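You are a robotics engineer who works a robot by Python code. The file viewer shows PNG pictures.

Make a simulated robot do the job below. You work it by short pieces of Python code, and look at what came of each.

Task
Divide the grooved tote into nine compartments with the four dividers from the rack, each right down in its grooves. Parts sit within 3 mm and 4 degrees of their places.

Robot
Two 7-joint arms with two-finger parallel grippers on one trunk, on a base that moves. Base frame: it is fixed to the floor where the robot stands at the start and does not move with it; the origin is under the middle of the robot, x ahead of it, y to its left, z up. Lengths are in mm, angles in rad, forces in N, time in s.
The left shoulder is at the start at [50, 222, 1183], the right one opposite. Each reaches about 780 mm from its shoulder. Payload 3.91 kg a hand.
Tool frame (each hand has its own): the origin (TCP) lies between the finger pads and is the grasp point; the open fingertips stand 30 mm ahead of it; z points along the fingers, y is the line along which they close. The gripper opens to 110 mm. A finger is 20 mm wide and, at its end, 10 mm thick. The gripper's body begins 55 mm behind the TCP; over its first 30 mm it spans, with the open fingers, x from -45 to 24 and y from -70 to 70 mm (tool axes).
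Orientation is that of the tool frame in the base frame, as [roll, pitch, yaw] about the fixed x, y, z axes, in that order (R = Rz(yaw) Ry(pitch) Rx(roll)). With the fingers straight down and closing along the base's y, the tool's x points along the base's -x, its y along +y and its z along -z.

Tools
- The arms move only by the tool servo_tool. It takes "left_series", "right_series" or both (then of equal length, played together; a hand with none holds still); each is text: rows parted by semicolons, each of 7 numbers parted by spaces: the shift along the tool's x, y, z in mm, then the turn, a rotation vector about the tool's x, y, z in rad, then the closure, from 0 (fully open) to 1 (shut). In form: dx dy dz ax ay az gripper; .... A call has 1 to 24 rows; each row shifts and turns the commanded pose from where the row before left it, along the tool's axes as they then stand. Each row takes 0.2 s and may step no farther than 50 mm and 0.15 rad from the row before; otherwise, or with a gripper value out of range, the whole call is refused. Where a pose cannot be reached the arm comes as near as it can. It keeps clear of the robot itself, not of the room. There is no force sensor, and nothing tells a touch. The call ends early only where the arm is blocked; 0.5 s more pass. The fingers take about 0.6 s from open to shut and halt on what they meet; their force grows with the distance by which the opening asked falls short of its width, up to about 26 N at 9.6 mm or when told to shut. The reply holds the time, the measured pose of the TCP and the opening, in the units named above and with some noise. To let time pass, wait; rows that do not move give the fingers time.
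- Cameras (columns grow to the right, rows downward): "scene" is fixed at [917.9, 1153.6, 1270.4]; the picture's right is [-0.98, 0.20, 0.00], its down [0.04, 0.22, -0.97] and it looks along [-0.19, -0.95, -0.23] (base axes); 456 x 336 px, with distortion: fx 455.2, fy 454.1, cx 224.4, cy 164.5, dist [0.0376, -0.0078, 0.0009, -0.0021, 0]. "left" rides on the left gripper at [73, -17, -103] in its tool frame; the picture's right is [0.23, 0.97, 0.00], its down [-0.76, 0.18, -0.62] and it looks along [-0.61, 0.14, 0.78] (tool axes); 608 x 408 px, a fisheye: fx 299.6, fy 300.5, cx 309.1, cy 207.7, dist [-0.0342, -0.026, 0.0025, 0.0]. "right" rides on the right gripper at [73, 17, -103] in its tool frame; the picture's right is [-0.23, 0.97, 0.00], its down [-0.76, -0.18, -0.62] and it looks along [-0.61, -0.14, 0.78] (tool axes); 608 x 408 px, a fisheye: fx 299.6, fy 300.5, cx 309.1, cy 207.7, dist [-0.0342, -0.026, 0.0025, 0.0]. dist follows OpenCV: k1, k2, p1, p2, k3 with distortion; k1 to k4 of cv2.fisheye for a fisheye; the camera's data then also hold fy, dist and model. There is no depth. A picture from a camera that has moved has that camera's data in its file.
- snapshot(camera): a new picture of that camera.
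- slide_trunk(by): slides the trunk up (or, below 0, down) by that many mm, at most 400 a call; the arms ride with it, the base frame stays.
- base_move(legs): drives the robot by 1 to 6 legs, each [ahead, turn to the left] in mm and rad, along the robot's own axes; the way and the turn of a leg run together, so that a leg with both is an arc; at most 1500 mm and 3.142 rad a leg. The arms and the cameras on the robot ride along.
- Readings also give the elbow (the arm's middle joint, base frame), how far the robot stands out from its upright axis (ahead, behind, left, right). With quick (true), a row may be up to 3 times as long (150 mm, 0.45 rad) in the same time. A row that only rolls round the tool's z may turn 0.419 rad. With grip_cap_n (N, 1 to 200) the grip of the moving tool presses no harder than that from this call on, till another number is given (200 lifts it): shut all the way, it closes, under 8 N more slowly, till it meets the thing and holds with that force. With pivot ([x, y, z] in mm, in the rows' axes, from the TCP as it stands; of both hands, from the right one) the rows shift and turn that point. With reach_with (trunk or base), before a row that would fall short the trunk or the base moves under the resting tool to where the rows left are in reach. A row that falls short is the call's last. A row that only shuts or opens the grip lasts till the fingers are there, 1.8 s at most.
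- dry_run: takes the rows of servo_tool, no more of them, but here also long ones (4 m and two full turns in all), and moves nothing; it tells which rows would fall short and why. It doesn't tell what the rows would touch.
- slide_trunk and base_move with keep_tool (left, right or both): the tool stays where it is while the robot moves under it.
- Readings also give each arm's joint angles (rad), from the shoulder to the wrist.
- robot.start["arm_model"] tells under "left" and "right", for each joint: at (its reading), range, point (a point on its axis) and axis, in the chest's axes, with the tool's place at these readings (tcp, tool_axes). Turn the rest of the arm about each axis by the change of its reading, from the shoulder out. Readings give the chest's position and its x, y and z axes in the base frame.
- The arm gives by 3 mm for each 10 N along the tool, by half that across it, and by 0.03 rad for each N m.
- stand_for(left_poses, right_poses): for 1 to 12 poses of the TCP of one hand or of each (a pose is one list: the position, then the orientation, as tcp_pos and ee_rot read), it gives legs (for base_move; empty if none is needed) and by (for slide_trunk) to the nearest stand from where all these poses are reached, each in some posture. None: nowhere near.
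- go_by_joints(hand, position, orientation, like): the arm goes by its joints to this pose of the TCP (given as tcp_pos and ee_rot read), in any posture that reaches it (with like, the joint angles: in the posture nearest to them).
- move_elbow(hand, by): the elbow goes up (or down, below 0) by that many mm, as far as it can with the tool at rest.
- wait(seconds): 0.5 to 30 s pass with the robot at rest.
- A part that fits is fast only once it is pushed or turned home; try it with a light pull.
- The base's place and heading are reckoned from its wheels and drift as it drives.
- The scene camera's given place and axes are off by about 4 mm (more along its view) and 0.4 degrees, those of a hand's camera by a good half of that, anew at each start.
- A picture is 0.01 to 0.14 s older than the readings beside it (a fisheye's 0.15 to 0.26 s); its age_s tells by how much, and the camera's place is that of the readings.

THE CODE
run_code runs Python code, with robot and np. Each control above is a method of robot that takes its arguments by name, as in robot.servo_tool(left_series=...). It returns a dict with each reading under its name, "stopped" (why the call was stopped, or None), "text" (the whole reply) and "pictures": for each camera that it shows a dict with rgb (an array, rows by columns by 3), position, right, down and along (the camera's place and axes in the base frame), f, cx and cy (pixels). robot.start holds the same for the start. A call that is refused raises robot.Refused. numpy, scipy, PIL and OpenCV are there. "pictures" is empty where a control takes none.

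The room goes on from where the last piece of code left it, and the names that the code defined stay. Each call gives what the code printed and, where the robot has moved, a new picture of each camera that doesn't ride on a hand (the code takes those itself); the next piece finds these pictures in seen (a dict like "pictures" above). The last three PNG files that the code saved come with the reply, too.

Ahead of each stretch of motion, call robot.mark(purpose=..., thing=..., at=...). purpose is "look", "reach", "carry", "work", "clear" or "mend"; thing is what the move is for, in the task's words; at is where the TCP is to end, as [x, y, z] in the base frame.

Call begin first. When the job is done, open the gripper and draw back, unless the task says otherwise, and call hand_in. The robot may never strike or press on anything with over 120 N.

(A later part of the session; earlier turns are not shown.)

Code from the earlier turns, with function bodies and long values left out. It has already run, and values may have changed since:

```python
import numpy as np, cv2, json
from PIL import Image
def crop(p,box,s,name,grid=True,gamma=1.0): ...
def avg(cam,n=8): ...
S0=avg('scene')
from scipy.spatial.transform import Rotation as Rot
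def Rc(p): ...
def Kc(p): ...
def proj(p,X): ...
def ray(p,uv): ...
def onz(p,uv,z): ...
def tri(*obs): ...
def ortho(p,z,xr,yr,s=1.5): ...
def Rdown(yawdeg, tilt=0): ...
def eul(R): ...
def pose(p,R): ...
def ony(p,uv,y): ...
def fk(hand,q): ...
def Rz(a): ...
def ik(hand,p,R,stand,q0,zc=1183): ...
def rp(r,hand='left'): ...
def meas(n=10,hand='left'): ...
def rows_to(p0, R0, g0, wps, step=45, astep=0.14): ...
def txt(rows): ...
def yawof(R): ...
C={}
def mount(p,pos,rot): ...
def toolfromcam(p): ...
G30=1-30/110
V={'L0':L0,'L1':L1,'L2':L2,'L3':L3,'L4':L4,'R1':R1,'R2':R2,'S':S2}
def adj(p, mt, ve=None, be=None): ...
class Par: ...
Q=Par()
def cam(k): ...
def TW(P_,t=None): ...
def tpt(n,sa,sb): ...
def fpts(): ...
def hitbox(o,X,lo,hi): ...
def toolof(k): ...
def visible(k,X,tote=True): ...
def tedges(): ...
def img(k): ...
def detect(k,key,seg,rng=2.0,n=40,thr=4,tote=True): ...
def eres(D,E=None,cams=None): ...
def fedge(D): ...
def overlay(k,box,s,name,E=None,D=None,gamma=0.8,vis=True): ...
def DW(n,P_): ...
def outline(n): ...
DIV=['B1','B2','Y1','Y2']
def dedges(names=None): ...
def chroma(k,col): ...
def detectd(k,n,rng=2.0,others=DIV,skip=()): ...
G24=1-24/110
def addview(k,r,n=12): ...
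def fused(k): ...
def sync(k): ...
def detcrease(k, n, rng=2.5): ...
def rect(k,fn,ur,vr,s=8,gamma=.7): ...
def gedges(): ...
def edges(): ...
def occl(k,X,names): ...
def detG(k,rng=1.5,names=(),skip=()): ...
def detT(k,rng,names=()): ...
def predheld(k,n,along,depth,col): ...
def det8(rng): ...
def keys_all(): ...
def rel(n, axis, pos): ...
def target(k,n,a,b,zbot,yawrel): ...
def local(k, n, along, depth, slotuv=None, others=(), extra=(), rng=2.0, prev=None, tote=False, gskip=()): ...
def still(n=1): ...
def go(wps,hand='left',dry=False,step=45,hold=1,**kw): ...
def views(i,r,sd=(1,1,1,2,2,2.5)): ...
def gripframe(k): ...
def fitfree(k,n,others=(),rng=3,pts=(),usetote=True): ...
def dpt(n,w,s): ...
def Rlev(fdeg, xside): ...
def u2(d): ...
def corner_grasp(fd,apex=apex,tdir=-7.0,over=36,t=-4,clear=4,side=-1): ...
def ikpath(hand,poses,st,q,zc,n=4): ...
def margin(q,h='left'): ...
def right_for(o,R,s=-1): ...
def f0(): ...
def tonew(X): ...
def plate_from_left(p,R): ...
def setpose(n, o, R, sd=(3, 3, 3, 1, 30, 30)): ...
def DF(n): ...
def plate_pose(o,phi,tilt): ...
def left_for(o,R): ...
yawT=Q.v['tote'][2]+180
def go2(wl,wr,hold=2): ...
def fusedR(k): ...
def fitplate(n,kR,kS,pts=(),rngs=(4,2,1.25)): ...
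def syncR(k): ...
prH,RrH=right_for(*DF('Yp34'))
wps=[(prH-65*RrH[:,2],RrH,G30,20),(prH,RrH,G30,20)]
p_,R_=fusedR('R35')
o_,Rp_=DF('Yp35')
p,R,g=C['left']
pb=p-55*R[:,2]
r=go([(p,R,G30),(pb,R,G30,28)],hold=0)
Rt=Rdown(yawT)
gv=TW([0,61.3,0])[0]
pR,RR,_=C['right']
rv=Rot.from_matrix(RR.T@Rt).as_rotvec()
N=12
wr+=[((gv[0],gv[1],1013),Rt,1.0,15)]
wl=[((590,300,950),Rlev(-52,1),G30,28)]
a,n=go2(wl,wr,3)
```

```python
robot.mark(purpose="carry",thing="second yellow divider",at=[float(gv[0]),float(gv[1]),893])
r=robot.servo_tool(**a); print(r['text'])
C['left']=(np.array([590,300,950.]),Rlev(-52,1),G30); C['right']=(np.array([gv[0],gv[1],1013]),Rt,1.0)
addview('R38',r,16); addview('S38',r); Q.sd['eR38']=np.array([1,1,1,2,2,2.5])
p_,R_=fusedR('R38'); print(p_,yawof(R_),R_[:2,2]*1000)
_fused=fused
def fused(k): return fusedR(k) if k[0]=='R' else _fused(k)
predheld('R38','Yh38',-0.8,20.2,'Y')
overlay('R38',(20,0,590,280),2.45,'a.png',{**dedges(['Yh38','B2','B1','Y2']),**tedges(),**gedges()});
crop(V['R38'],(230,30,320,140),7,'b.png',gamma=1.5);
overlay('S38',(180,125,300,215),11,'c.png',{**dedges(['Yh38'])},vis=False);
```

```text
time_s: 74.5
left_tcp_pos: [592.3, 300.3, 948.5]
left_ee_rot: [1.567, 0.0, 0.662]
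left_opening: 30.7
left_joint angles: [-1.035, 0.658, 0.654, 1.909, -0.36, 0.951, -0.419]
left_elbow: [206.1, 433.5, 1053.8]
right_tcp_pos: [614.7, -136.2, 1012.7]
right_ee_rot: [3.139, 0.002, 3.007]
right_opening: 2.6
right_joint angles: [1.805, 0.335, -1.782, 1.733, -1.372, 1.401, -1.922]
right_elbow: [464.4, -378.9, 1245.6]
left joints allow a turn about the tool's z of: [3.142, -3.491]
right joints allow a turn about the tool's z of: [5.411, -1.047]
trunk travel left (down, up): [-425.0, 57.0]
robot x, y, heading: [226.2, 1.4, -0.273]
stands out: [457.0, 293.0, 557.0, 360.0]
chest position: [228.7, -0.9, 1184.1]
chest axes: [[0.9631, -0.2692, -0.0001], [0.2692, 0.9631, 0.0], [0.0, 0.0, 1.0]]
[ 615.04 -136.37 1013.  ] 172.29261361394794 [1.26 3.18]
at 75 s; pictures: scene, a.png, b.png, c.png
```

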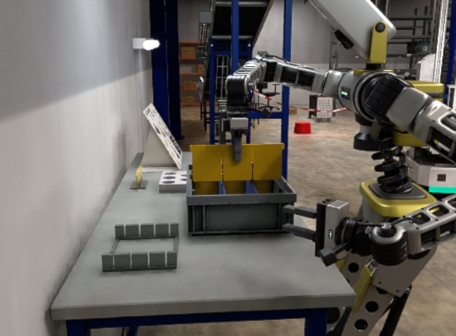

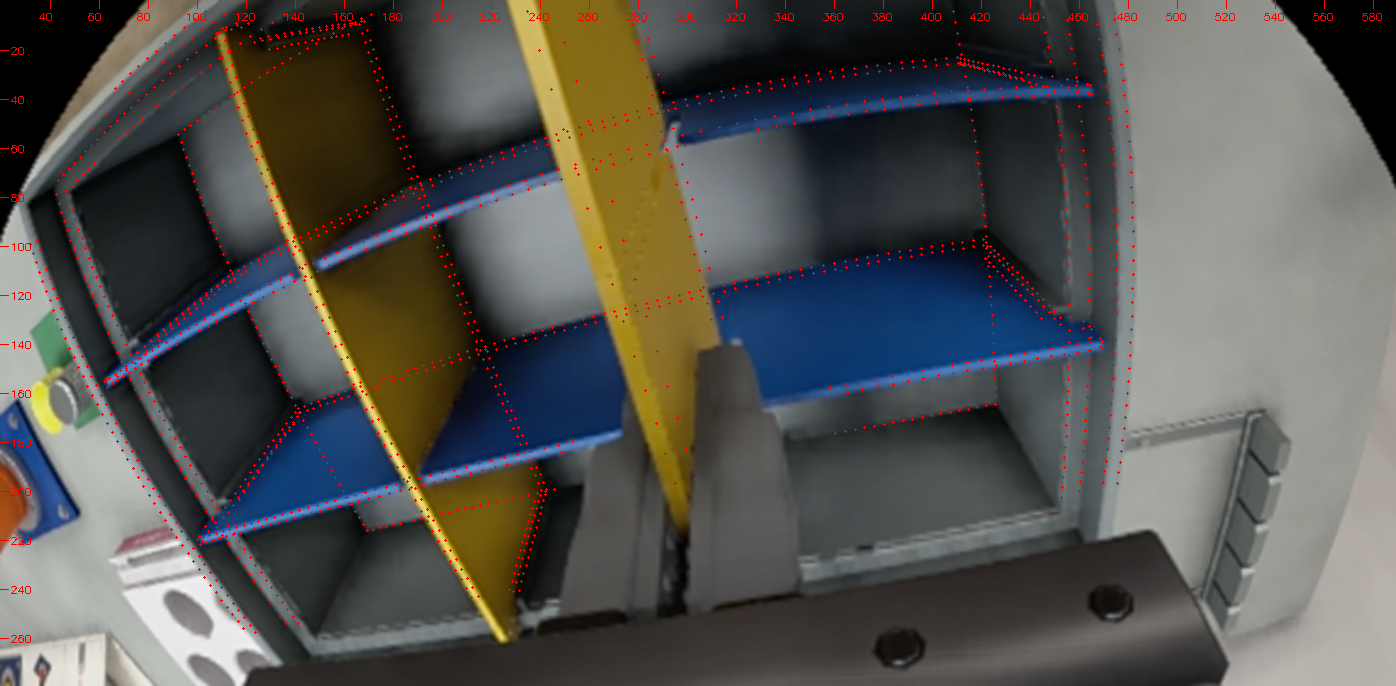

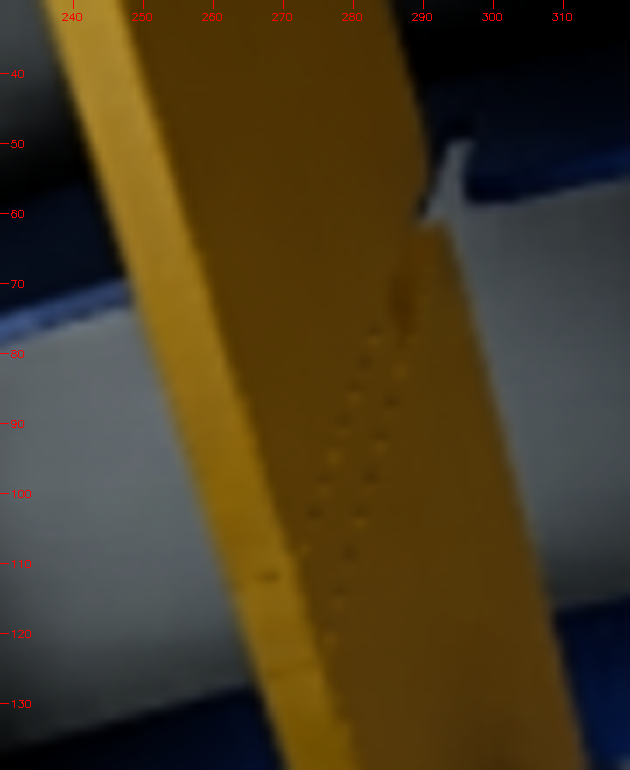

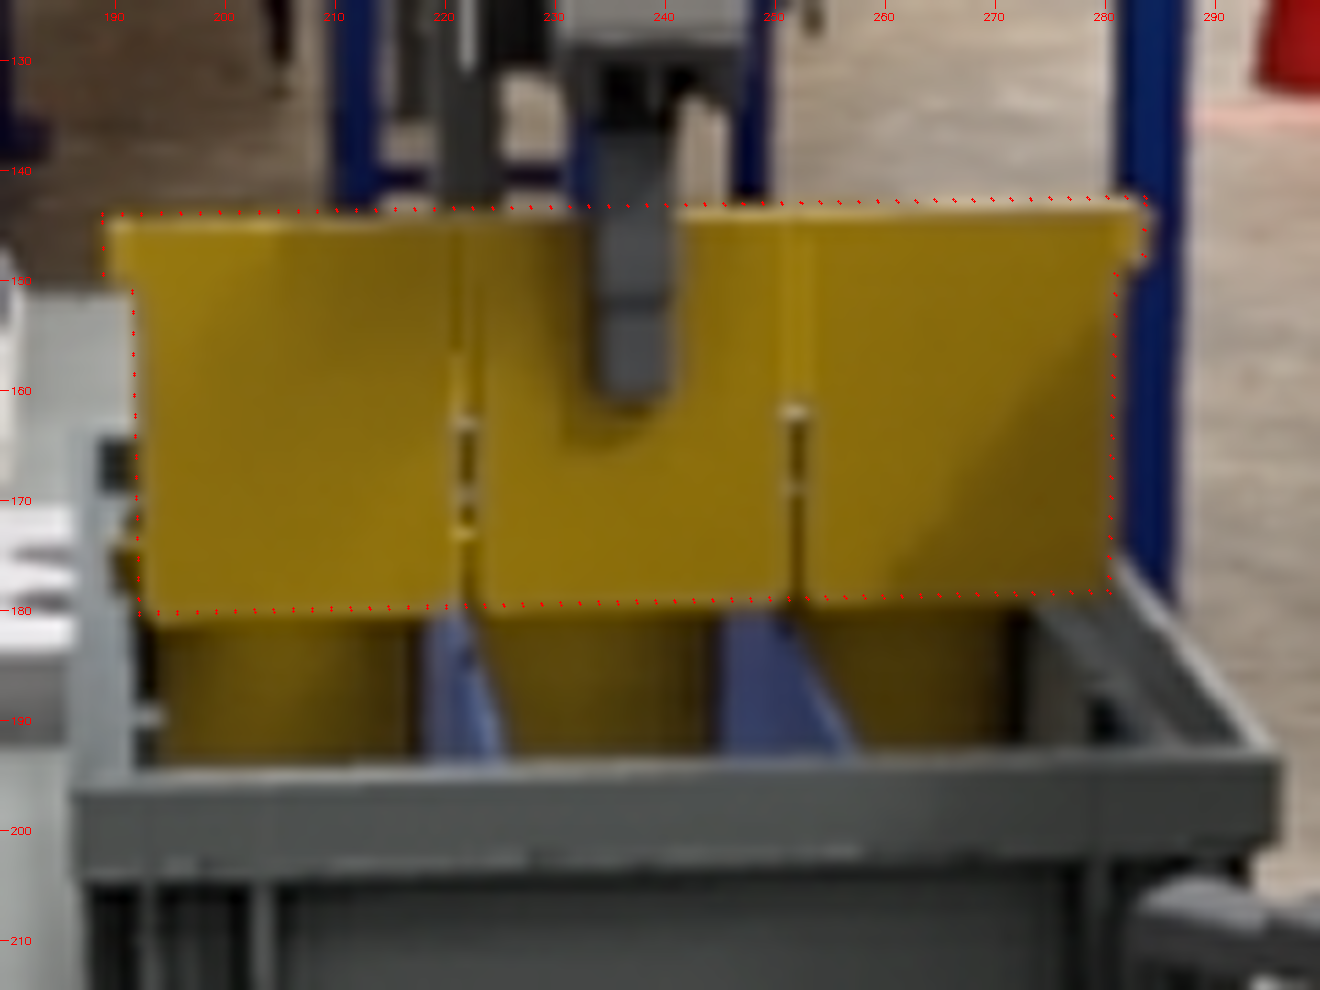

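```python
Q.sd['Yh38']=np.array([3,3,3,.6,10,15.])
_predheld=predheld
def predheld(k,n,along,depth,col):
    _predheld(k,n,along,depth,col)
local('R38','Yh38',-0.8,20.2,slotuv=(269,118.9),extra=['S38'],others=['B1','B2','Y2'],rng=3)
overlay('R38',(20,0,590,280),2.45,'a.png',{**dedges(['Yh38','B2','B1','Y2']),**tedges(),**gedges()});
overlay('S38',(180,125,300,215),11,'c.png',{**dedges(['Yh38'])},vis=False);
```

```text
Yh38 [ 614.78 -139.13 1031.23   -7.81    1.85    0.75] +- [0.36 0.46 0.9  0.28 2.51 6.8 ]
eR38 [-0.52 -0.3  -0.64 -0.94 -2.15 -0.68] +- [0.28 0.35 0.18 0.98 0.94 0.64]
R38 ROb1 25 0.31 | R38 ROa-1 5 -0.28 | R38 ROb-1 28 -0.14 | R38 RIb1 27 -0.17 | R38 RIa-1 10 0.12 | R38 RIb-1 33 0.37 | R38 LOb1 20 0.08 | R38 LOa-1 11 -0.60 | R38 LOb-1 33 -0.13 | R38 Fa1 11 0.23 | R38 Fb1 8 -0.17 | R38 Fa-1 3 -0.45 | R38 Fb-1 22 -0.14 | R38 Yh38bot1 17 0.08 | R38 B1top-1 45 -0.03 | R38 B1bot1 15 -0.00 | R38 B1e-1 14 0.82 | R38 B1r+1 3 -0.38 | R38 B1r-1 4 -0.23 | R38 B2top-1 54 -0.10 | R38 B2bot1 5 -0.92 | R38 B2e-1 13 -0.79 | R38 B2r-1 4 -0.53 | R38 Y2top-1 38 -0.20 | S38 Yh38top-1 43 0.05 | S38 Yh38bot1 34 -0.25 | S38 Yh38e+-1 14 0.06 | S38 Yh38e-1 14 -0.42
Yh38 bottom corners & top middle in tote frame (a,b,z)
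 [[-133.71   61.61    5.2 ]
 [ 131.12   59.45    5.  ]
 [  -1.21   60.33  114.65]]
at 75 s; pictures: a.png, c.png
```

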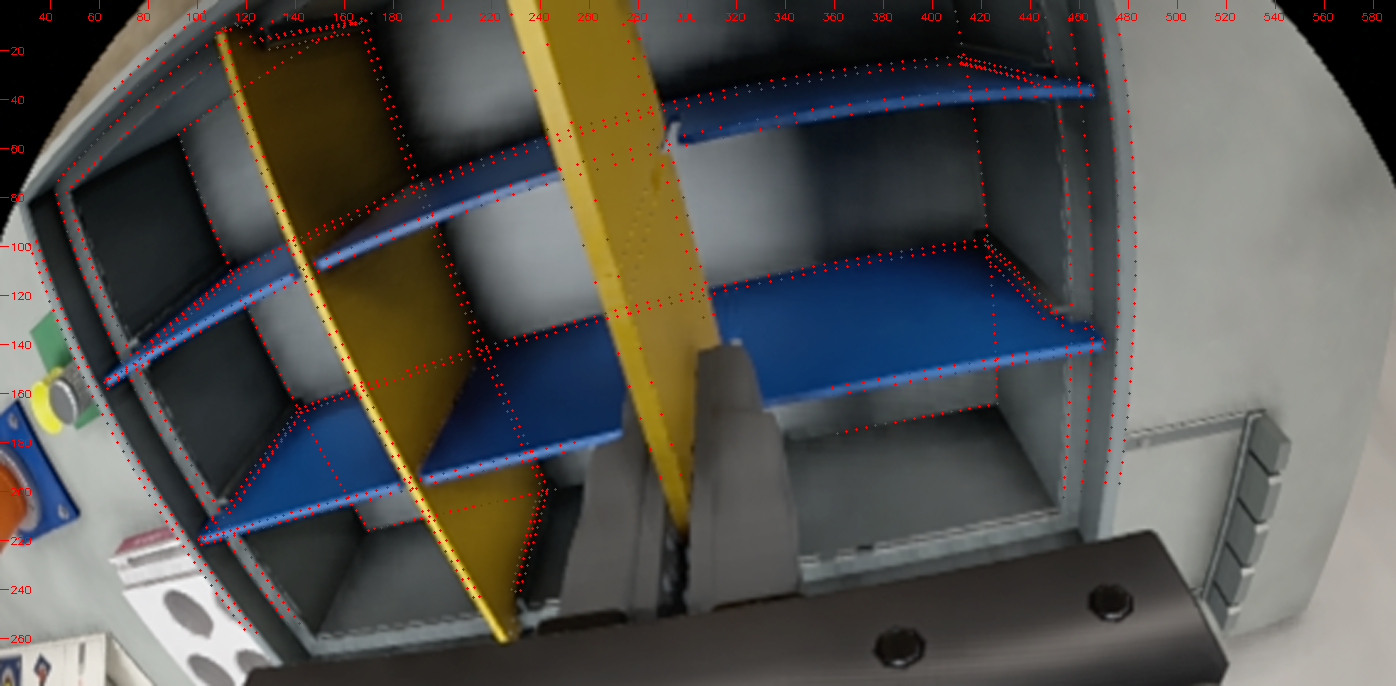

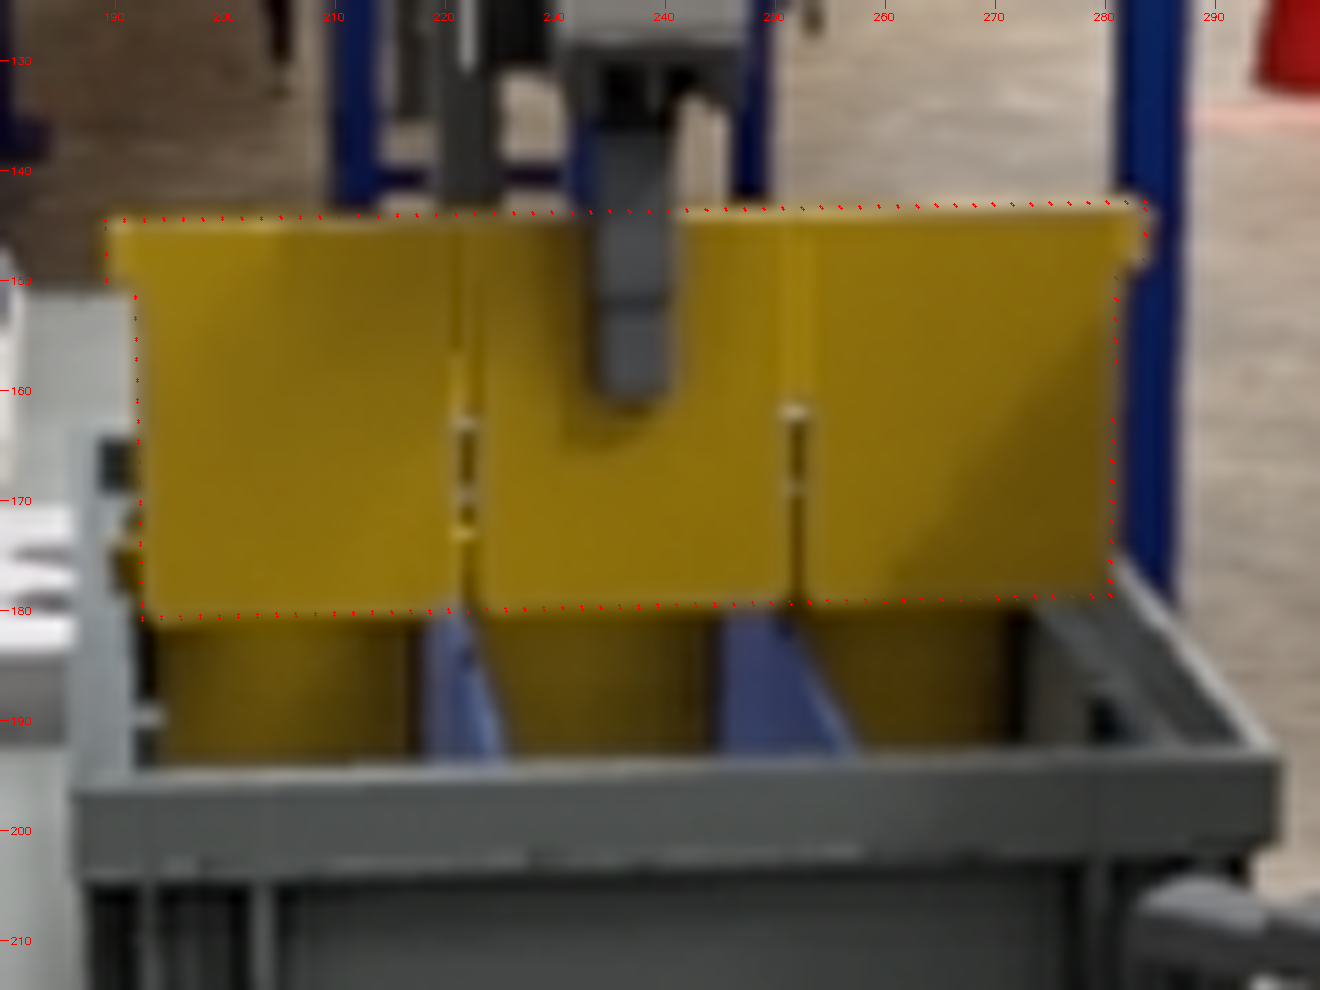

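```python
local('R38','Yh38',0,0,slotuv=(269,118.9),extra=['S38'],others=['B1','B2','Y2'],rng=2.5,prev=('R38','Yh38'))
p_,R_=fusedR('R38'); o_,Rp_=DF('Yh38'); print('plate origin in tool',R_.T@(o_-p_),'rot',1000*Rot.from_matrix(R_.T@right_for(o_,Rp_)[1]).as_rotvec())
```

```text
Yh38 [ 614.82 -139.31 1031.06   -7.84    2.72    1.18] +- [0.34 0.36 0.79 0.13 1.97 4.35]
eR38 [-0.51 -0.36 -0.61 -0.78 -2.1  -0.77] +- [0.28 0.35 0.18 0.96 0.94 0.63]
R38 ROb1 25 0.29 | R38 ROa-1 5 -0.29 | R38 ROb-1 28 -0.14 | R38 RIb1 27 -0.17 | R38 RIa-1 10 0.16 | R38 RIb-1 33 0.37 | R38 LOb1 20 0.01 | R38 LOa-1 11 -0.64 | R38 LOb-1 33 -0.13 | R38 Fa1 11 0.25 | R38 Fb1 8 -0.17 | R38 Fa-1 3 -0.38 | R38 Fb-1 22 -0.15 | R38 Yh38top-1 13 -0.01 | R38 Yh38bot1 17 0.09 | R38 Yh38top1 32 0.00 | R38 B1top-1 45 -0.04 | R38 B1bot1 15 0.02 | R38 B1e-1 14 0.85 | R38 B1r+1 4 -0.55 | R38 B1r-1 4 -0.28 | R38 B2top-1 54 -0.03 | R38 B2bot1 4 -0.88 | R38 B2e-1 13 -0.77 | R38 B2r-1 4 -0.58 | R38 Y2top-1 38 -0.21 | S38 Yh38top-1 43 0.01 | S38 Yh38bot1 34 -0.14 | S38 Yh38e+1 14 0.03 | S38 Yh38e-1 14 -0.40
Yh38 bottom corners & top middle in tote frame (a,b,z)
 [[-133.69   61.62    5.09]
 [ 131.14   59.31    4.78]
 [  -1.15   60.16  114.48]]
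plate origin in tool [ -0.19  -2.87 -18.07] rot [0.6  2.   2.28]
at 75 s; pictures: none, as the robot has not moved
```

```python
syncR('R38')
p,R=target('R38','Yh38',0,61.3,-14,0); print(p,yawof(R),R[:2,2]*1000)
p0=C['right'][0]
r=go([((p[0],p[1],p0[2]-4),R,1),(p,R,1,9)],hand='right',hold=3)
def viewsR(i,r):
    addview('R%d'%i,r,16); addview('S%d'%i,r); Q.sd['eR%d'%i]=np.array([1,1,1,2,2,2.5]); print('tcp',fusedR('R%d'%i)[0],yawof(fusedR('R%d'%i)[1]))
viewsR(39,r)
local('R39','Yh39',0,0,slotuv=(269,118.9),extra=['S39'],others=['B1','B2','Y2'],rng=2.5,prev=('R38','Yh38'))
a=crop(V['R39'],(230,30,320,140),7,'b.png',gamma=1.0);
for u in proj(cam('R39'),DW('B2',[[61.3+6,0,0],[61.3+2.25,0,-4],[61.3+2.25,0,-54],[61.3-2.25,0,-54]])): cv2.circle(a,tuple(((u-[230,30]+.5)*7).astype(int)),3,(255,0,0),-1)
Image.fromarray(a).save('b.png')
overlay('S39',(180,135,300,215),11,'c.png',{**dedges(['Yh39'])},vis=False);
```

```text
from [ 615.04 -136.37 1013.  ]
[ 616.31 -135.44  994.06] 172.79145335283272 [2.06 0.34]
6 rows; stopped: None | tcp [ 617.3 -137.8  995.7] err [ 0.99 -2.36  1.64] roterr mrad [3.1  0.62 2.22] open 2.6 q [1.77, 0.33, -1.803, 1.728, -1.407, 1.374, -1.929] chest z 1184.1
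tcp [ 617.17 -137.78  995.55] 172.87559668613252
Yh39 [ 616.34 -139.76 1012.71   -7.27    3.86    1.92] +- [0.33 0.35 0.8  0.13 1.94 4.33]
eR39 [-0.75  0.22 -0.91  0.64 -2.42  0.45] +- [0.26 0.33 0.17 0.93 0.93 0.64]
R39 ROb1 23 0.19 | R39 ROb-1 26 -0.09 | R39 RIb1 24 -0.14 | R39 RIa-1 3 -0.74 | R39 RIb-1 28 0.53 | R39 LOb1 19 0.08 | R39 LOa-1 6 0.66 | R39 LOb-1 30 0.02 | R39 Fa1 8 0.06 | R39 Fb1 6 -0.23 | R39 Fb-1 21 -0.12 | R39 Yh39top-1 13 0.02 | R39 Yh39bot1 15 0.10 | R39 Yh39top1 32 -0.01 | R39 B1top-1 45 -0.09 | R39 B1bot1 17 -0.21 | R39 B1e-1 10 1.17 | R39 B1r+1 4 -0.91 | R39 B1r-1 4 -0.09 | R39 B2top-1 53 -0.26 | R39 B2e-1 14 -0.46 | R39 B2r+1 3 0.42 | R39 B2r-1 4 -0.15 | R39 Y2top-1 36 -0.23 | S39 Yh39top-1 42 -0.06 | S39 Yh39bot1 28 -0.31 | S39 Yh39e+-1 14 -0.10 | S39 Yh39e-1 14 -0.47
Yh39 bottom corners & top middle in tote frame (a,b,z)
 [[-132.22   60.18  -13.16]
 [ 132.62   60.48  -13.67]
 [   0.41   59.91   96.13]]
at 76 s; pictures: scene, b.png, c.png
```

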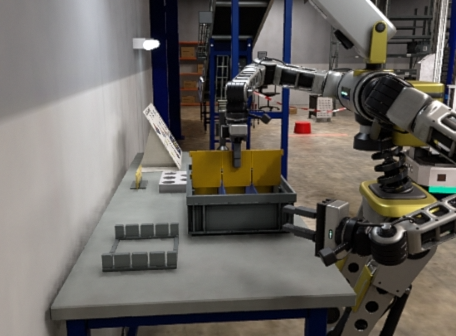

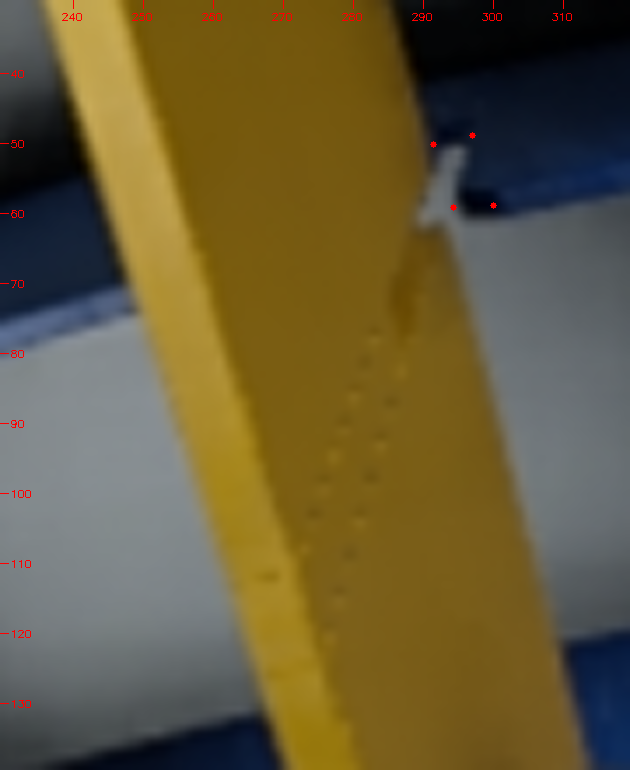

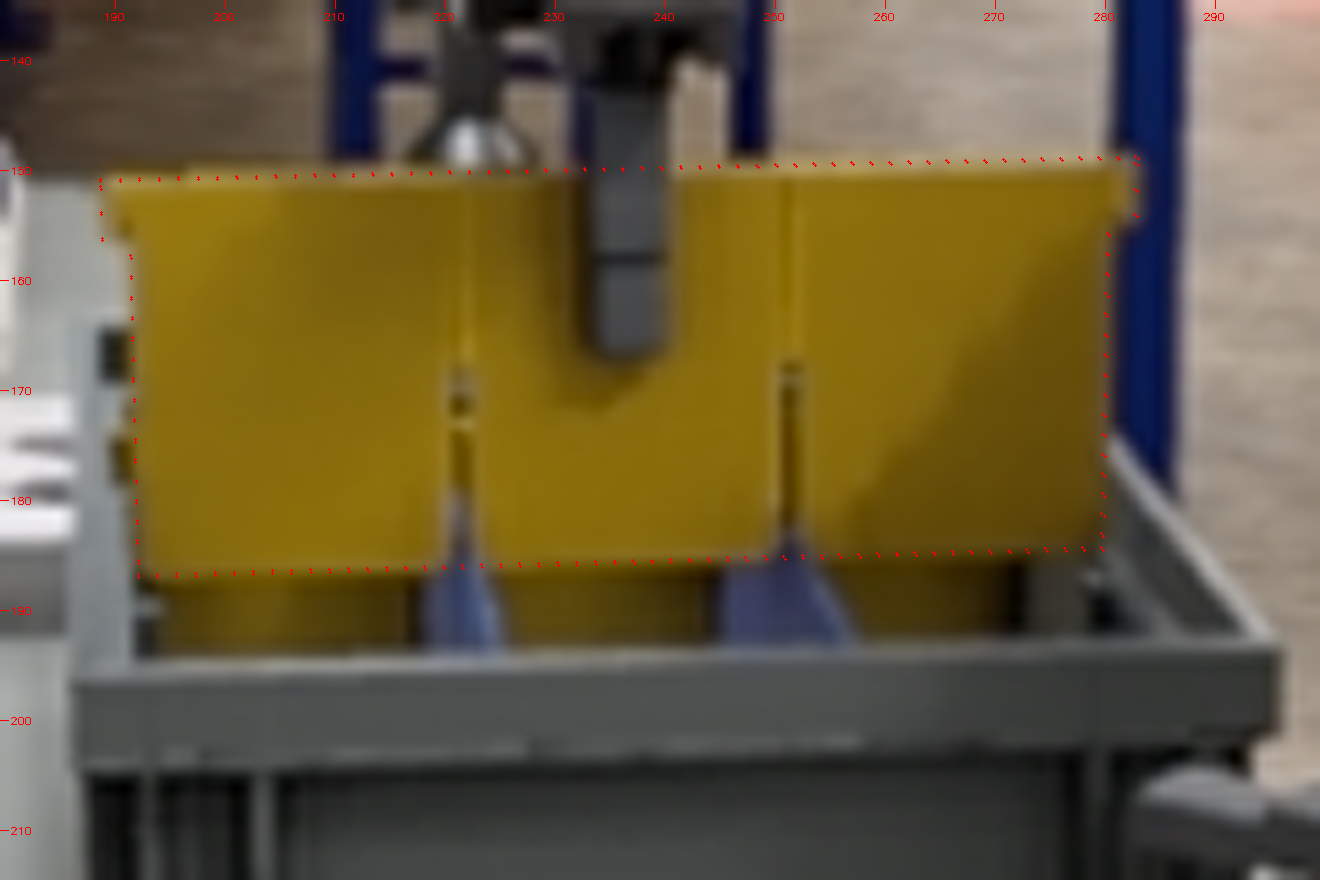

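```python
syncR('R39')
p,R=target('R39','Yh39',0,61.3,-40,0); print(p,yawof(R),R[:2,2]*1000)
p0=C['right'][0]
r=go([((p[0],p[1],p0[2]-4),R,1),(p,R,1,9)],hand='right',hold=2)
viewsR(40,r)
local('R40','Yh40',0,0,slotuv=(269,118.9),extra=['S40'],others=['B1','B2','Y2'],rng=2.5,prev=('R39','Yh39'))
crop(V['R40'],(230,30,320,140),7,'b.png',gamma=1.0);
```

```text
from [ 617.17 -137.78  995.55]
[ 616.97 -136.42  968.96] 172.81044942990056 [ 2.77 -0.7 ]
6 rows; stopped: None | tcp [ 617.2 -136.4  967.4] err [ 0.23  0.02 -1.56] roterr mrad [-3.99  2.34  1.88] open 2.6 q [1.723, 0.312, -1.838, 1.719, -1.457, 1.339, -1.916] chest z 1184.1
tcp [ 617.46 -136.25  967.55] 172.84386657543757
Yh40 [ 616.79 -138.53  985.23   -7.29   -5.09    7.11] +- [0.36 0.36 0.97 0.13 2.   4.46]
eR40 [-1.04 -0.27 -0.81 -1.06 -2.64  1.63] +- [0.26 0.3  0.15 0.88 1.1  0.67]
R40 ROb1 20 0.16 | R40 ROb-1 18 -0.13 | R40 RIb1 21 -0.17 | R40 RIb-1 21 0.52 | R40 LOb1 17 0.10 | R40 LOb-1 23 0.02 | R40 Fb1 8 -0.14 | R40 Fb-1 20 -0.14 | R40 Yh40top-1 13 -0.12 | R40 Yh40bot1 13 0.09 | R40 Yh40top1 32 0.01 | R40 B1top-1 46 -0.05 | R40 B1bot1 15 -0.24 | R40 B1e-1 3 1.15 | R40 B1r+1 4 -0.86 | R40 B1r-1 4 -0.20 | R40 B2top-1 55 -0.34 | R40 B2e-1 14 -0.46 | R40 B2r-1 4 0.19 | R40 Y2top-1 31 -0.12 | S40 Yh40top-1 31 0.15 | S40 Yh40e+-1 12 -0.04 | S40 Yh40e-1 12 -0.27
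Yh40 bottom corners & top middle in tote frame (a,b,z)
 [[-132.49   60.51  -39.95]
 [ 132.34   60.75  -41.83]
 [   0.7    61.19   68.65]]
at 77 s; pictures: scene, b.png
```

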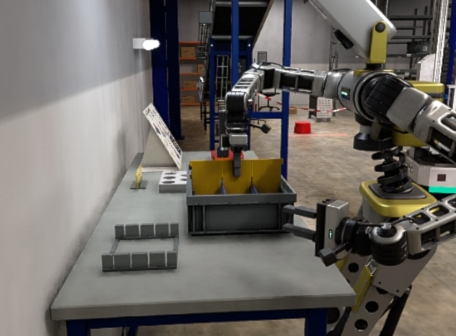

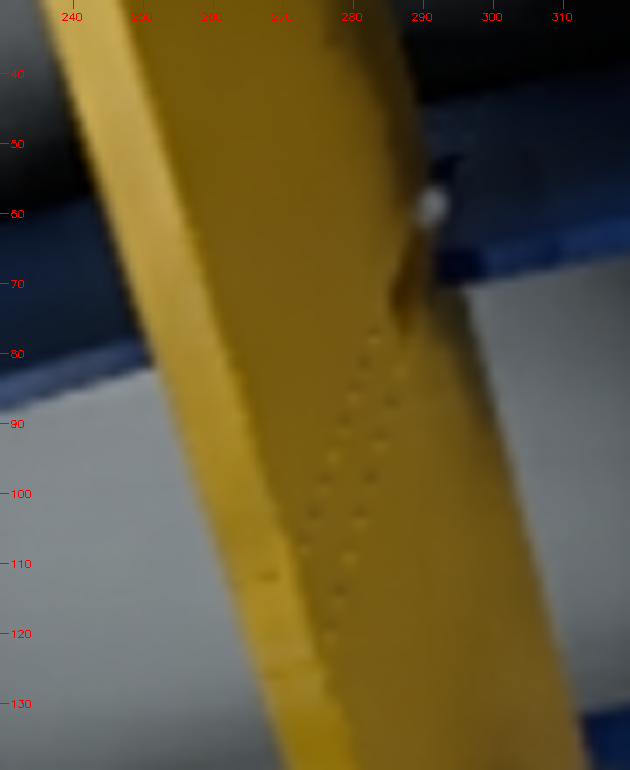

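```python
syncR('R40'); p0,R0,_=C['right']
R=Rot.from_rotvec([0.002,-0.002,0]).as_matrix()@R0
r=go([(p0+[-0.4,0,-33],R,1,12)],hand='right',hold=0)
viewsR(41,r)
crop(V['R41'],(230,30,320,140),7,'b.png',gamma=1.0);
```

```text
from [ 617.46 -136.25  967.55]
3 rows; stopped: None | tcp [ 617.1 -135.9  934.5] err [ 0.04  0.35 -0.05] roterr mrad [-4.81  0.72 -1.7 ] open 2.6 q [1.663, 0.3, -1.876, 1.702, -1.518, 1.288, -1.908] chest z 1184.1
tcp [ 616.85 -136.    934.47] 172.7817461792428
at 78 s; pictures: scene, b.png
```

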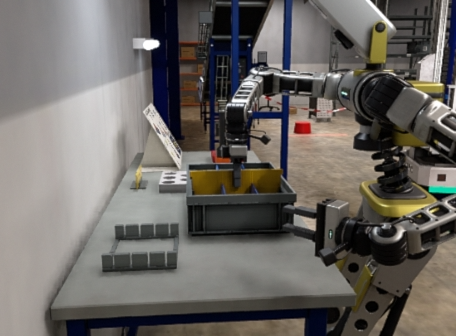

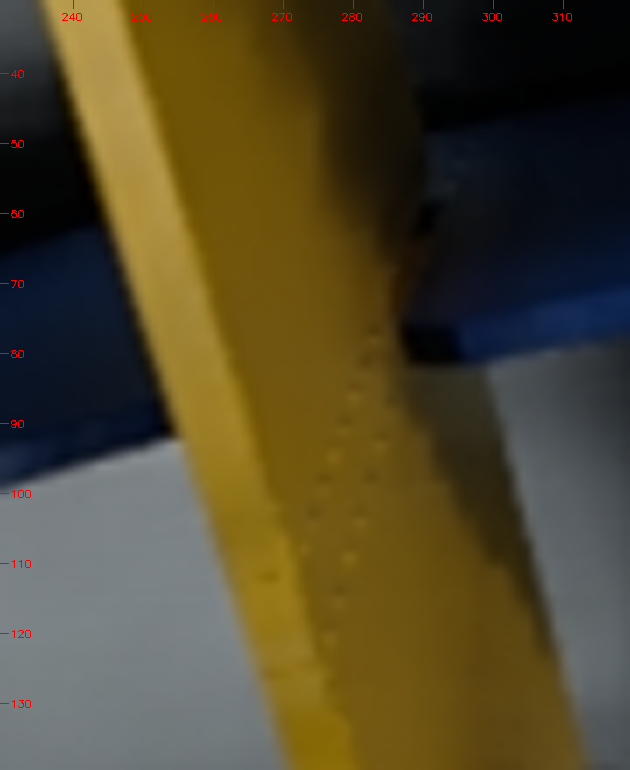

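```python
syncR('R41'); p0,R0,_=C['right']
R=Rot.from_rotvec([0.003,0,0]).as_matrix()@R0
p=np.array([p0[0],p0[1],891.3])
r=go([((p[0],p[1],905),R,1,15),(p,R,1,7)],hand='right',hold=2)
viewsR(42,r)
crop(V['R42'],(0,0,608,280),2.3,'a.png',gamma=.9);
crop(V['S42'],(180,140,305,215),10,'b.png',gamma=.7);
```

```text
from [ 616.85 -136.    934.47]
6 rows; stopped: None | tcp [ 618.  -135.9  895.9] err [1.15 0.1  4.6 ] roterr mrad [ 5.69 -4.91  2.4 ] open 2.6 q [1.588, 0.284, -1.918, 1.667, -1.588, 1.225, -1.908] chest z 1184.0
tcp [ 617.82 -135.79  896.39] 172.80515536377635
at 79 s; pictures: scene, a.png, b.png
```

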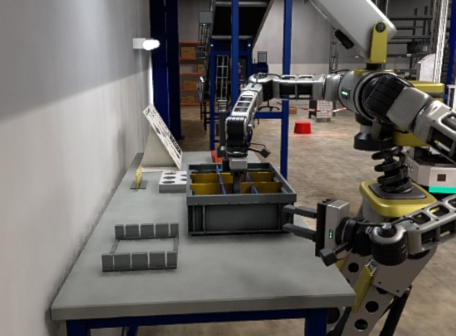

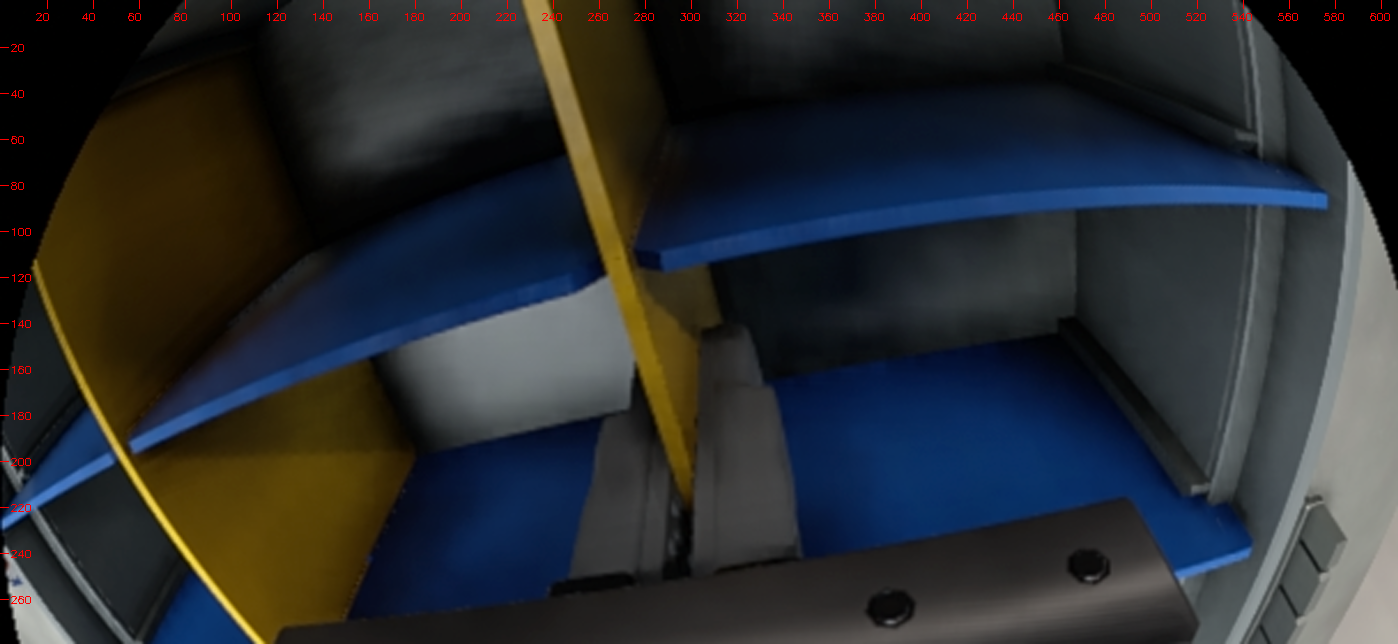

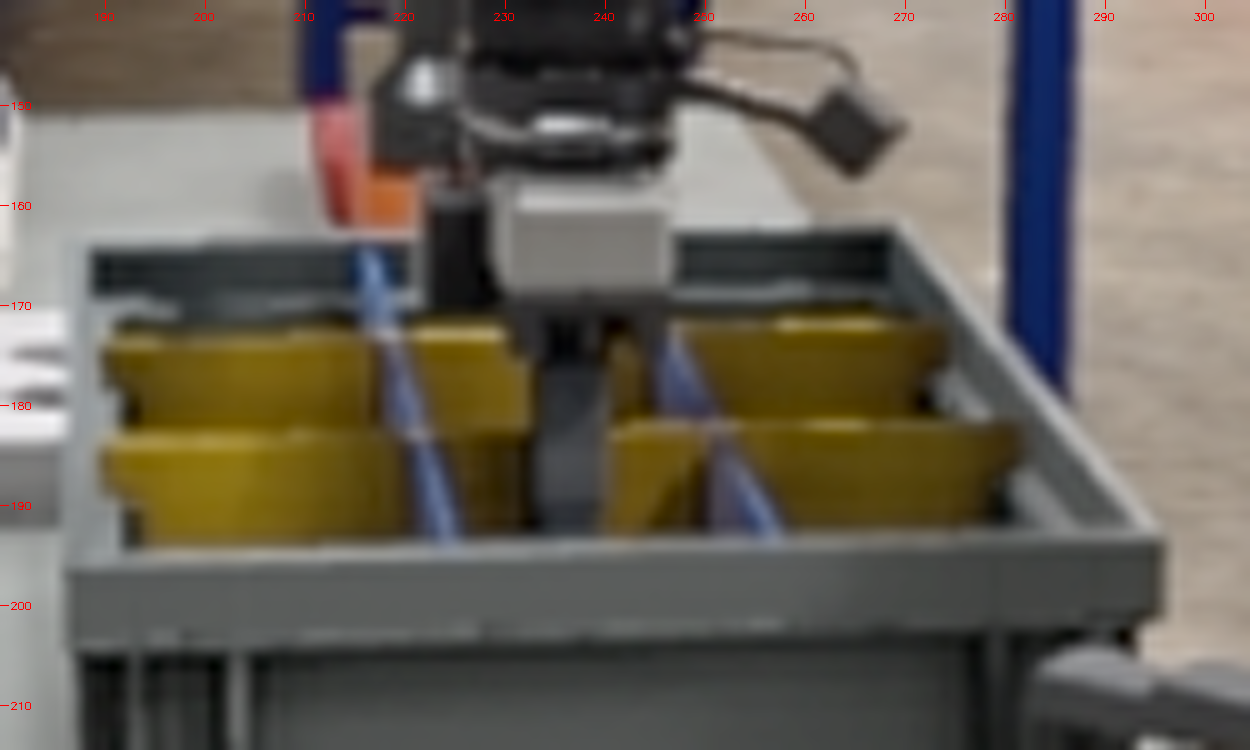

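```python
p,R=fusedR('R42'); C['right']=(np.array([p[0],p[1],891.3]),R,1.0)
p1=np.array([p[0],p[1],895.0])
wr=[(p1,R,1.0),(p1,R,G24),(p1+[0,0,75],R,G24,38),(p1+[-15,-8,125],R,0.5,50),((525,-190,1120),Rdown(172.7),0.0,45)]
nl=len(rows_to(*C['right'],wr)); pl,Rl,gl=C['left']
wl=[(pl,Rl,gl)]*(nl-4)+[(pl,Rl,gl*f) for f in (.75,.5,.25,0)]
a,n=go2(wl,wr,2); print(robot.dry_run(**a)['text'])
robot.mark(purpose="clear",thing="second yellow divider",at=[525,-190,1120])
r=robot.servo_tool(**a); print(r['text'])
viewsR(43,r)
Q.add('Y1',[*TW([0.3,61.3,-2.7])[0],Q.v['tote'][2],0,0],[2,2,3,.5,10,10])
for n in DIV: Q.m[n]=Q.v[n].copy(); Q.sd[n]=np.array([2,2,3,.5,10,10.])
ALLD=list(DIV)
for rng in (2,1.25):
    Dz=detT('R43',rng,DIV)+[d for n in DIV for d in detectd('R43',n,rng,others=DIV)+detcrease('R43',n,1.0)]
    Q.solve(lambda:fedge(Dz),['eR43']+DIV,loss='soft_l1')
Q.show(['eR43'])
t=Q.v['tote']; B=Rz(np.radians(t[2]))
for n in DIV: print(n,'top ends (a,b,z below rim)',((np.array([dpt(n,'T',-1),dpt(n,'T',1)])-[t[0],t[1],t[3]])@B).round(1).tolist(),'lean mrad',round(Q.v[n][4],1))
crop(V['R43'],(100,0,500,280),3.4,'a.png',gamma=.8);
crop(V['S43'],(180,145,305,240),10,'b.png',gamma=.7);
Image.fromarray(np.hstack([cv2.resize(S0['rgb'][100:320,90:330],None,fx=3,fy=3),cv2.resize(V['S43']['rgb'][100:320,90:330],None,fx=3,fy=3)])).save('c.png')
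```

```text
every row is in reach
time_s: 81.9
left_tcp_pos: [592.7, 300.4, 948.0]
left_ee_rot: [1.567, 0.0, 0.66]
left_opening: 109.9
left_joint angles: [-1.037, 0.658, 0.656, 1.911, -0.358, 0.951, -0.415]
left_elbow: [206.4, 435.3, 1049.8]
right_tcp_pos: [526.2, -189.0, 1119.9]
right_ee_rot: [-3.141, 0.002, 3.02]
right_opening: 110.2
right_joint angles: [2.037, 0.634, -1.625, 2.056, -1.14, 1.595, -1.874]
right_elbow: [391.3, -444.2, 1293.4]
left joints allow a turn about the tool's z of: [3.142, -3.491]
right joints allow a turn about the tool's z of: [5.411, -1.222]
trunk travel left (down, up): [-425.0, 57.0]
robot x, y, heading: [226.3, 1.5, -0.273]
stands out: [385.0, 293.0, 558.0, 441.0]
chest position: [227.7, -1.3, 1182.0]
chest axes: [[0.9631, -0.2692, -0.0003], [0.2692, 0.9631, -0.0001], [0.0003, 0.0001, 1.0]]
tcp [ 526.43 -189.45 1119.42] 173.0041250915148
eR43 [-1.48  0.03  0.71  0.43 -2.75  0.14] +- [0.39 0.6  0.22 1.3  1.09 0.94]
B1 top ends (a,b,z below rim) [[45.0, -189.4, -2.9], [43.9, 189.7, -2.7]] lean mrad -1.3
B2 top ends (a,b,z below rim) [[-42.9, -189.8, -5.6], [-44.0, 189.3, -4.5]] lean mrad -1.2
Y1 top ends (a,b,z below rim) [[-139.5, 62.1, -1.9], [140.4, 62.0, -1.5]] lean mrad -1.2
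Y2 top ends (a,b,z below rim) [[-140.6, -61.8, -3.3], [139.3, -61.5, -4.3]] lean mrad 2.7
at 82 s; pictures: scene, a.png, b.png, c.png
```

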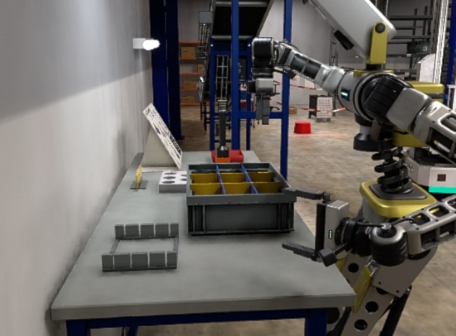

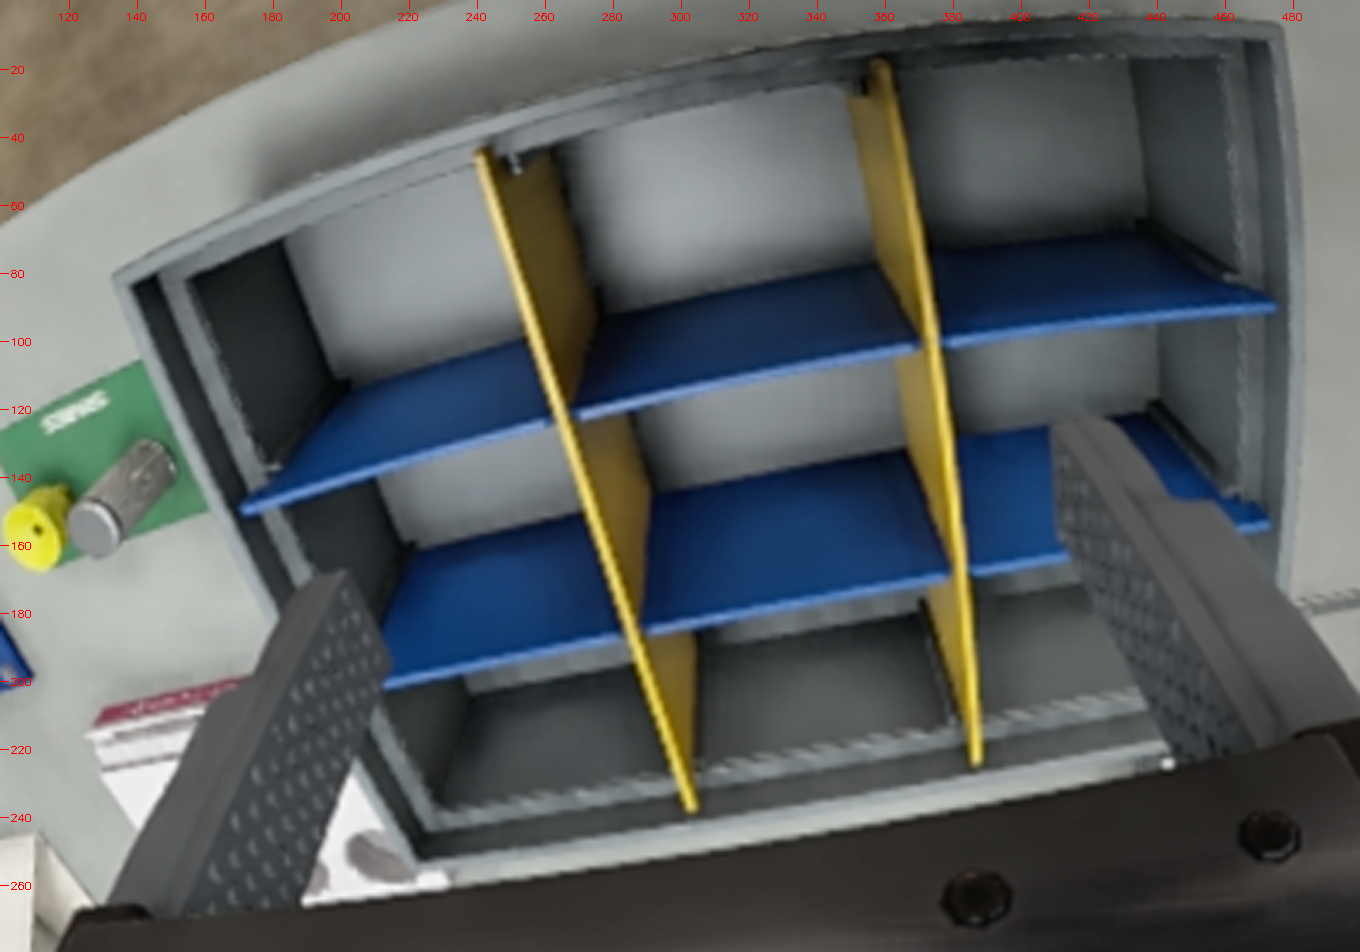

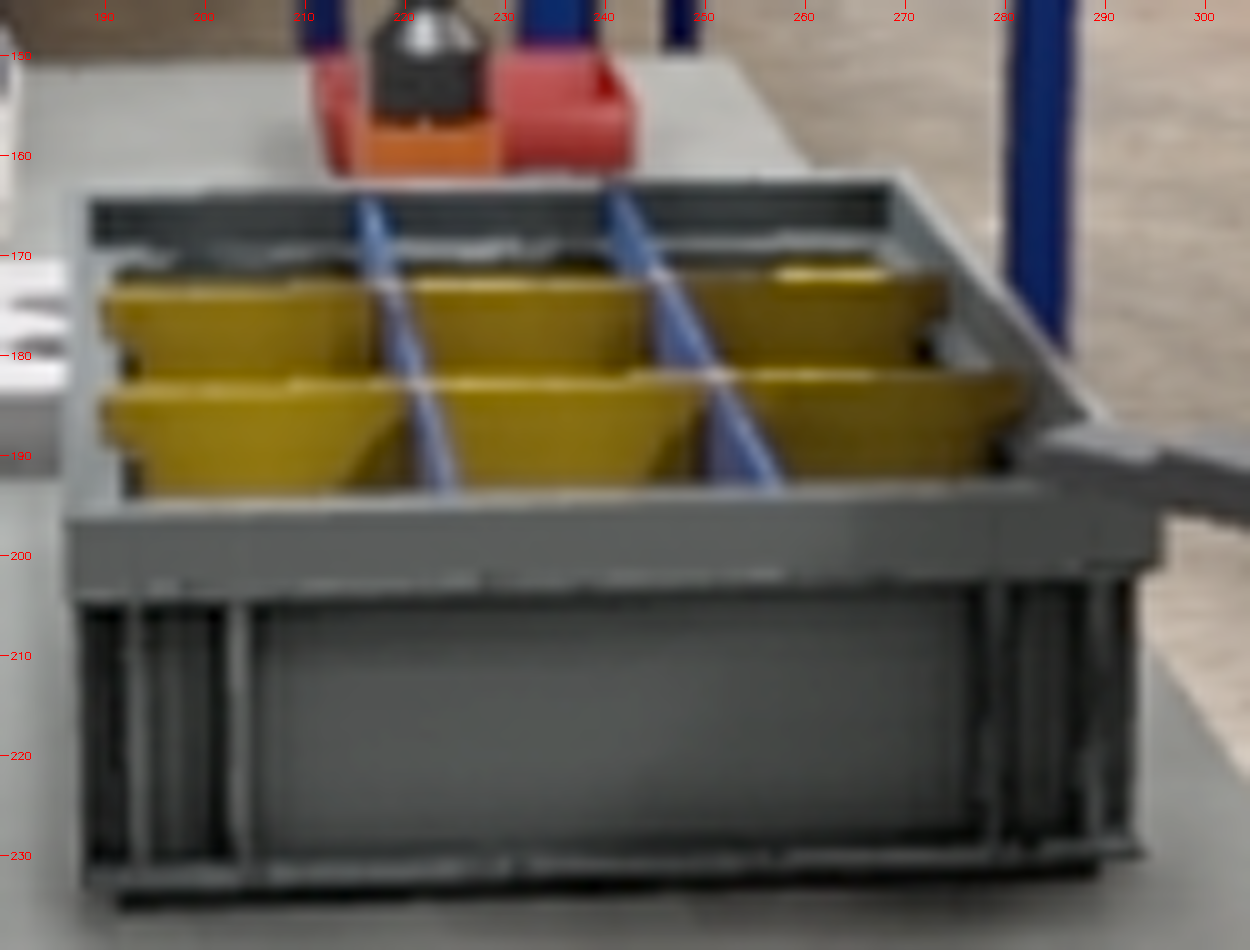

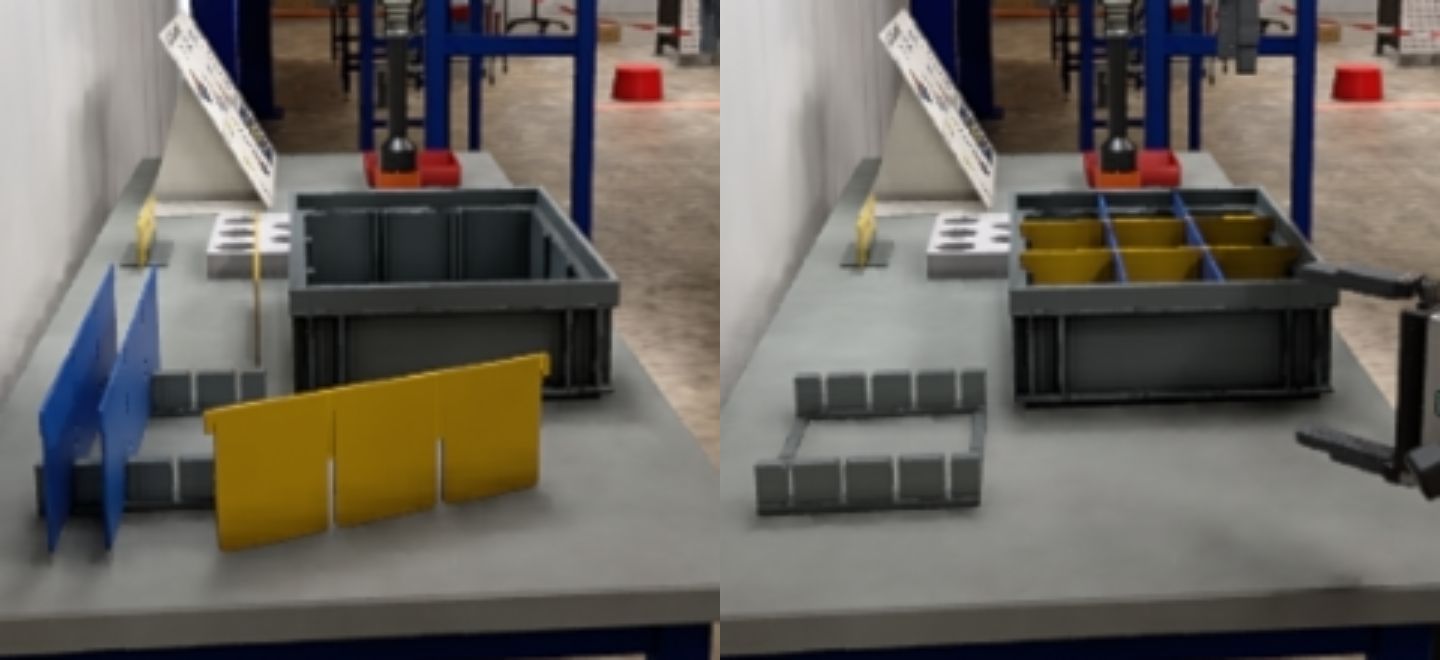

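```python
addview('L43',r,12)
for n in DIV: Q.v[n][2]=Q.m[n][2]; Q.sd[n]=np.array([1,1,3,.3,5,10.])
Q.sd['eL43']=np.array([1.5,1.5,1.5,3,3,3.])
for rng in (2.5,1.25):
    Dl=detT('L43',rng,DIV)
    Q.solve(lambda:fedge(Dl),['eL43'],loss='soft_l1')
def toponly(k,n,rng):
    c=cam(k); o,R=DF(n); cl=(c['position']-o)@R; s=-1 if cl[1]>0 else 1
    return [d for d in detectd(k,n,rng,others=[]) if d['key'][1]=='top']
Dz2=Dz+Dl+[d for n in DIV for d in toponly('L43',n,1.5)]+[{**d,'w':0.6} for n in ('Y1','Y2') for d in toponly('S43',n,1.5)]
Q.solve(lambda:fedge(Dz2),['eR43','eL43']+DIV,loss='soft_l1')
for n in DIV: print(n,((np.array([dpt(n,'T',-1),dpt(n,'T',1)])-[t[0],t[1],t[3]])@B).round(1).tolist())
print([(d['k'],d['key'][:2],len(e),round(float(np.median(e)),2)) for d,e in zip(Dz2,eres(Dz2)) if d['k']!='R43'])
crop(V['L43'],(200,60,420,260),5,'a.png',gamma=.7);
overlay('S43',(180,155,305,205),11,'b.png',{k:v for k,v in dedges(DIV).items() if k[1]=='top'},vis=False);
```

```text
B1 [[43.9, -189.3, -0.4], [45.6, 189.7, -6.0]]
B2 [[-42.9, -189.7, -5.3], [-44.1, 189.4, -4.4]]
Y1 [[-139.7, 62.1, -2.4], [140.2, 62.0, -0.8]]
Y2 [[-140.2, -61.1, -0.8], [139.6, -61.2, -2.6]]
[('L43', ('RO', 'a'), 38, 0.1), ('L43', ('RO', 'b'), 18, -0.2), ('L43', ('RO', 'b'), 26, 0.37), ('L43', ('RI', 'a'), 36, -0.02), ('L43', ('RI', 'b'), 19, -0.08), ('L43', ('RI', 'b'), 27, 0.38), ('L43', ('B1', 'top'), 13, 0.22), ('L43', ('B2', 'top'), 15, -0.02), ('L43', ('Y2', 'top'), 10, 0.11), ('S43', ('Y1', 'top'), 16, -0.05), ('S43', ('Y2', 'top'), 45, -0.33)]
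at 82 s; pictures: a.png, b.png
```

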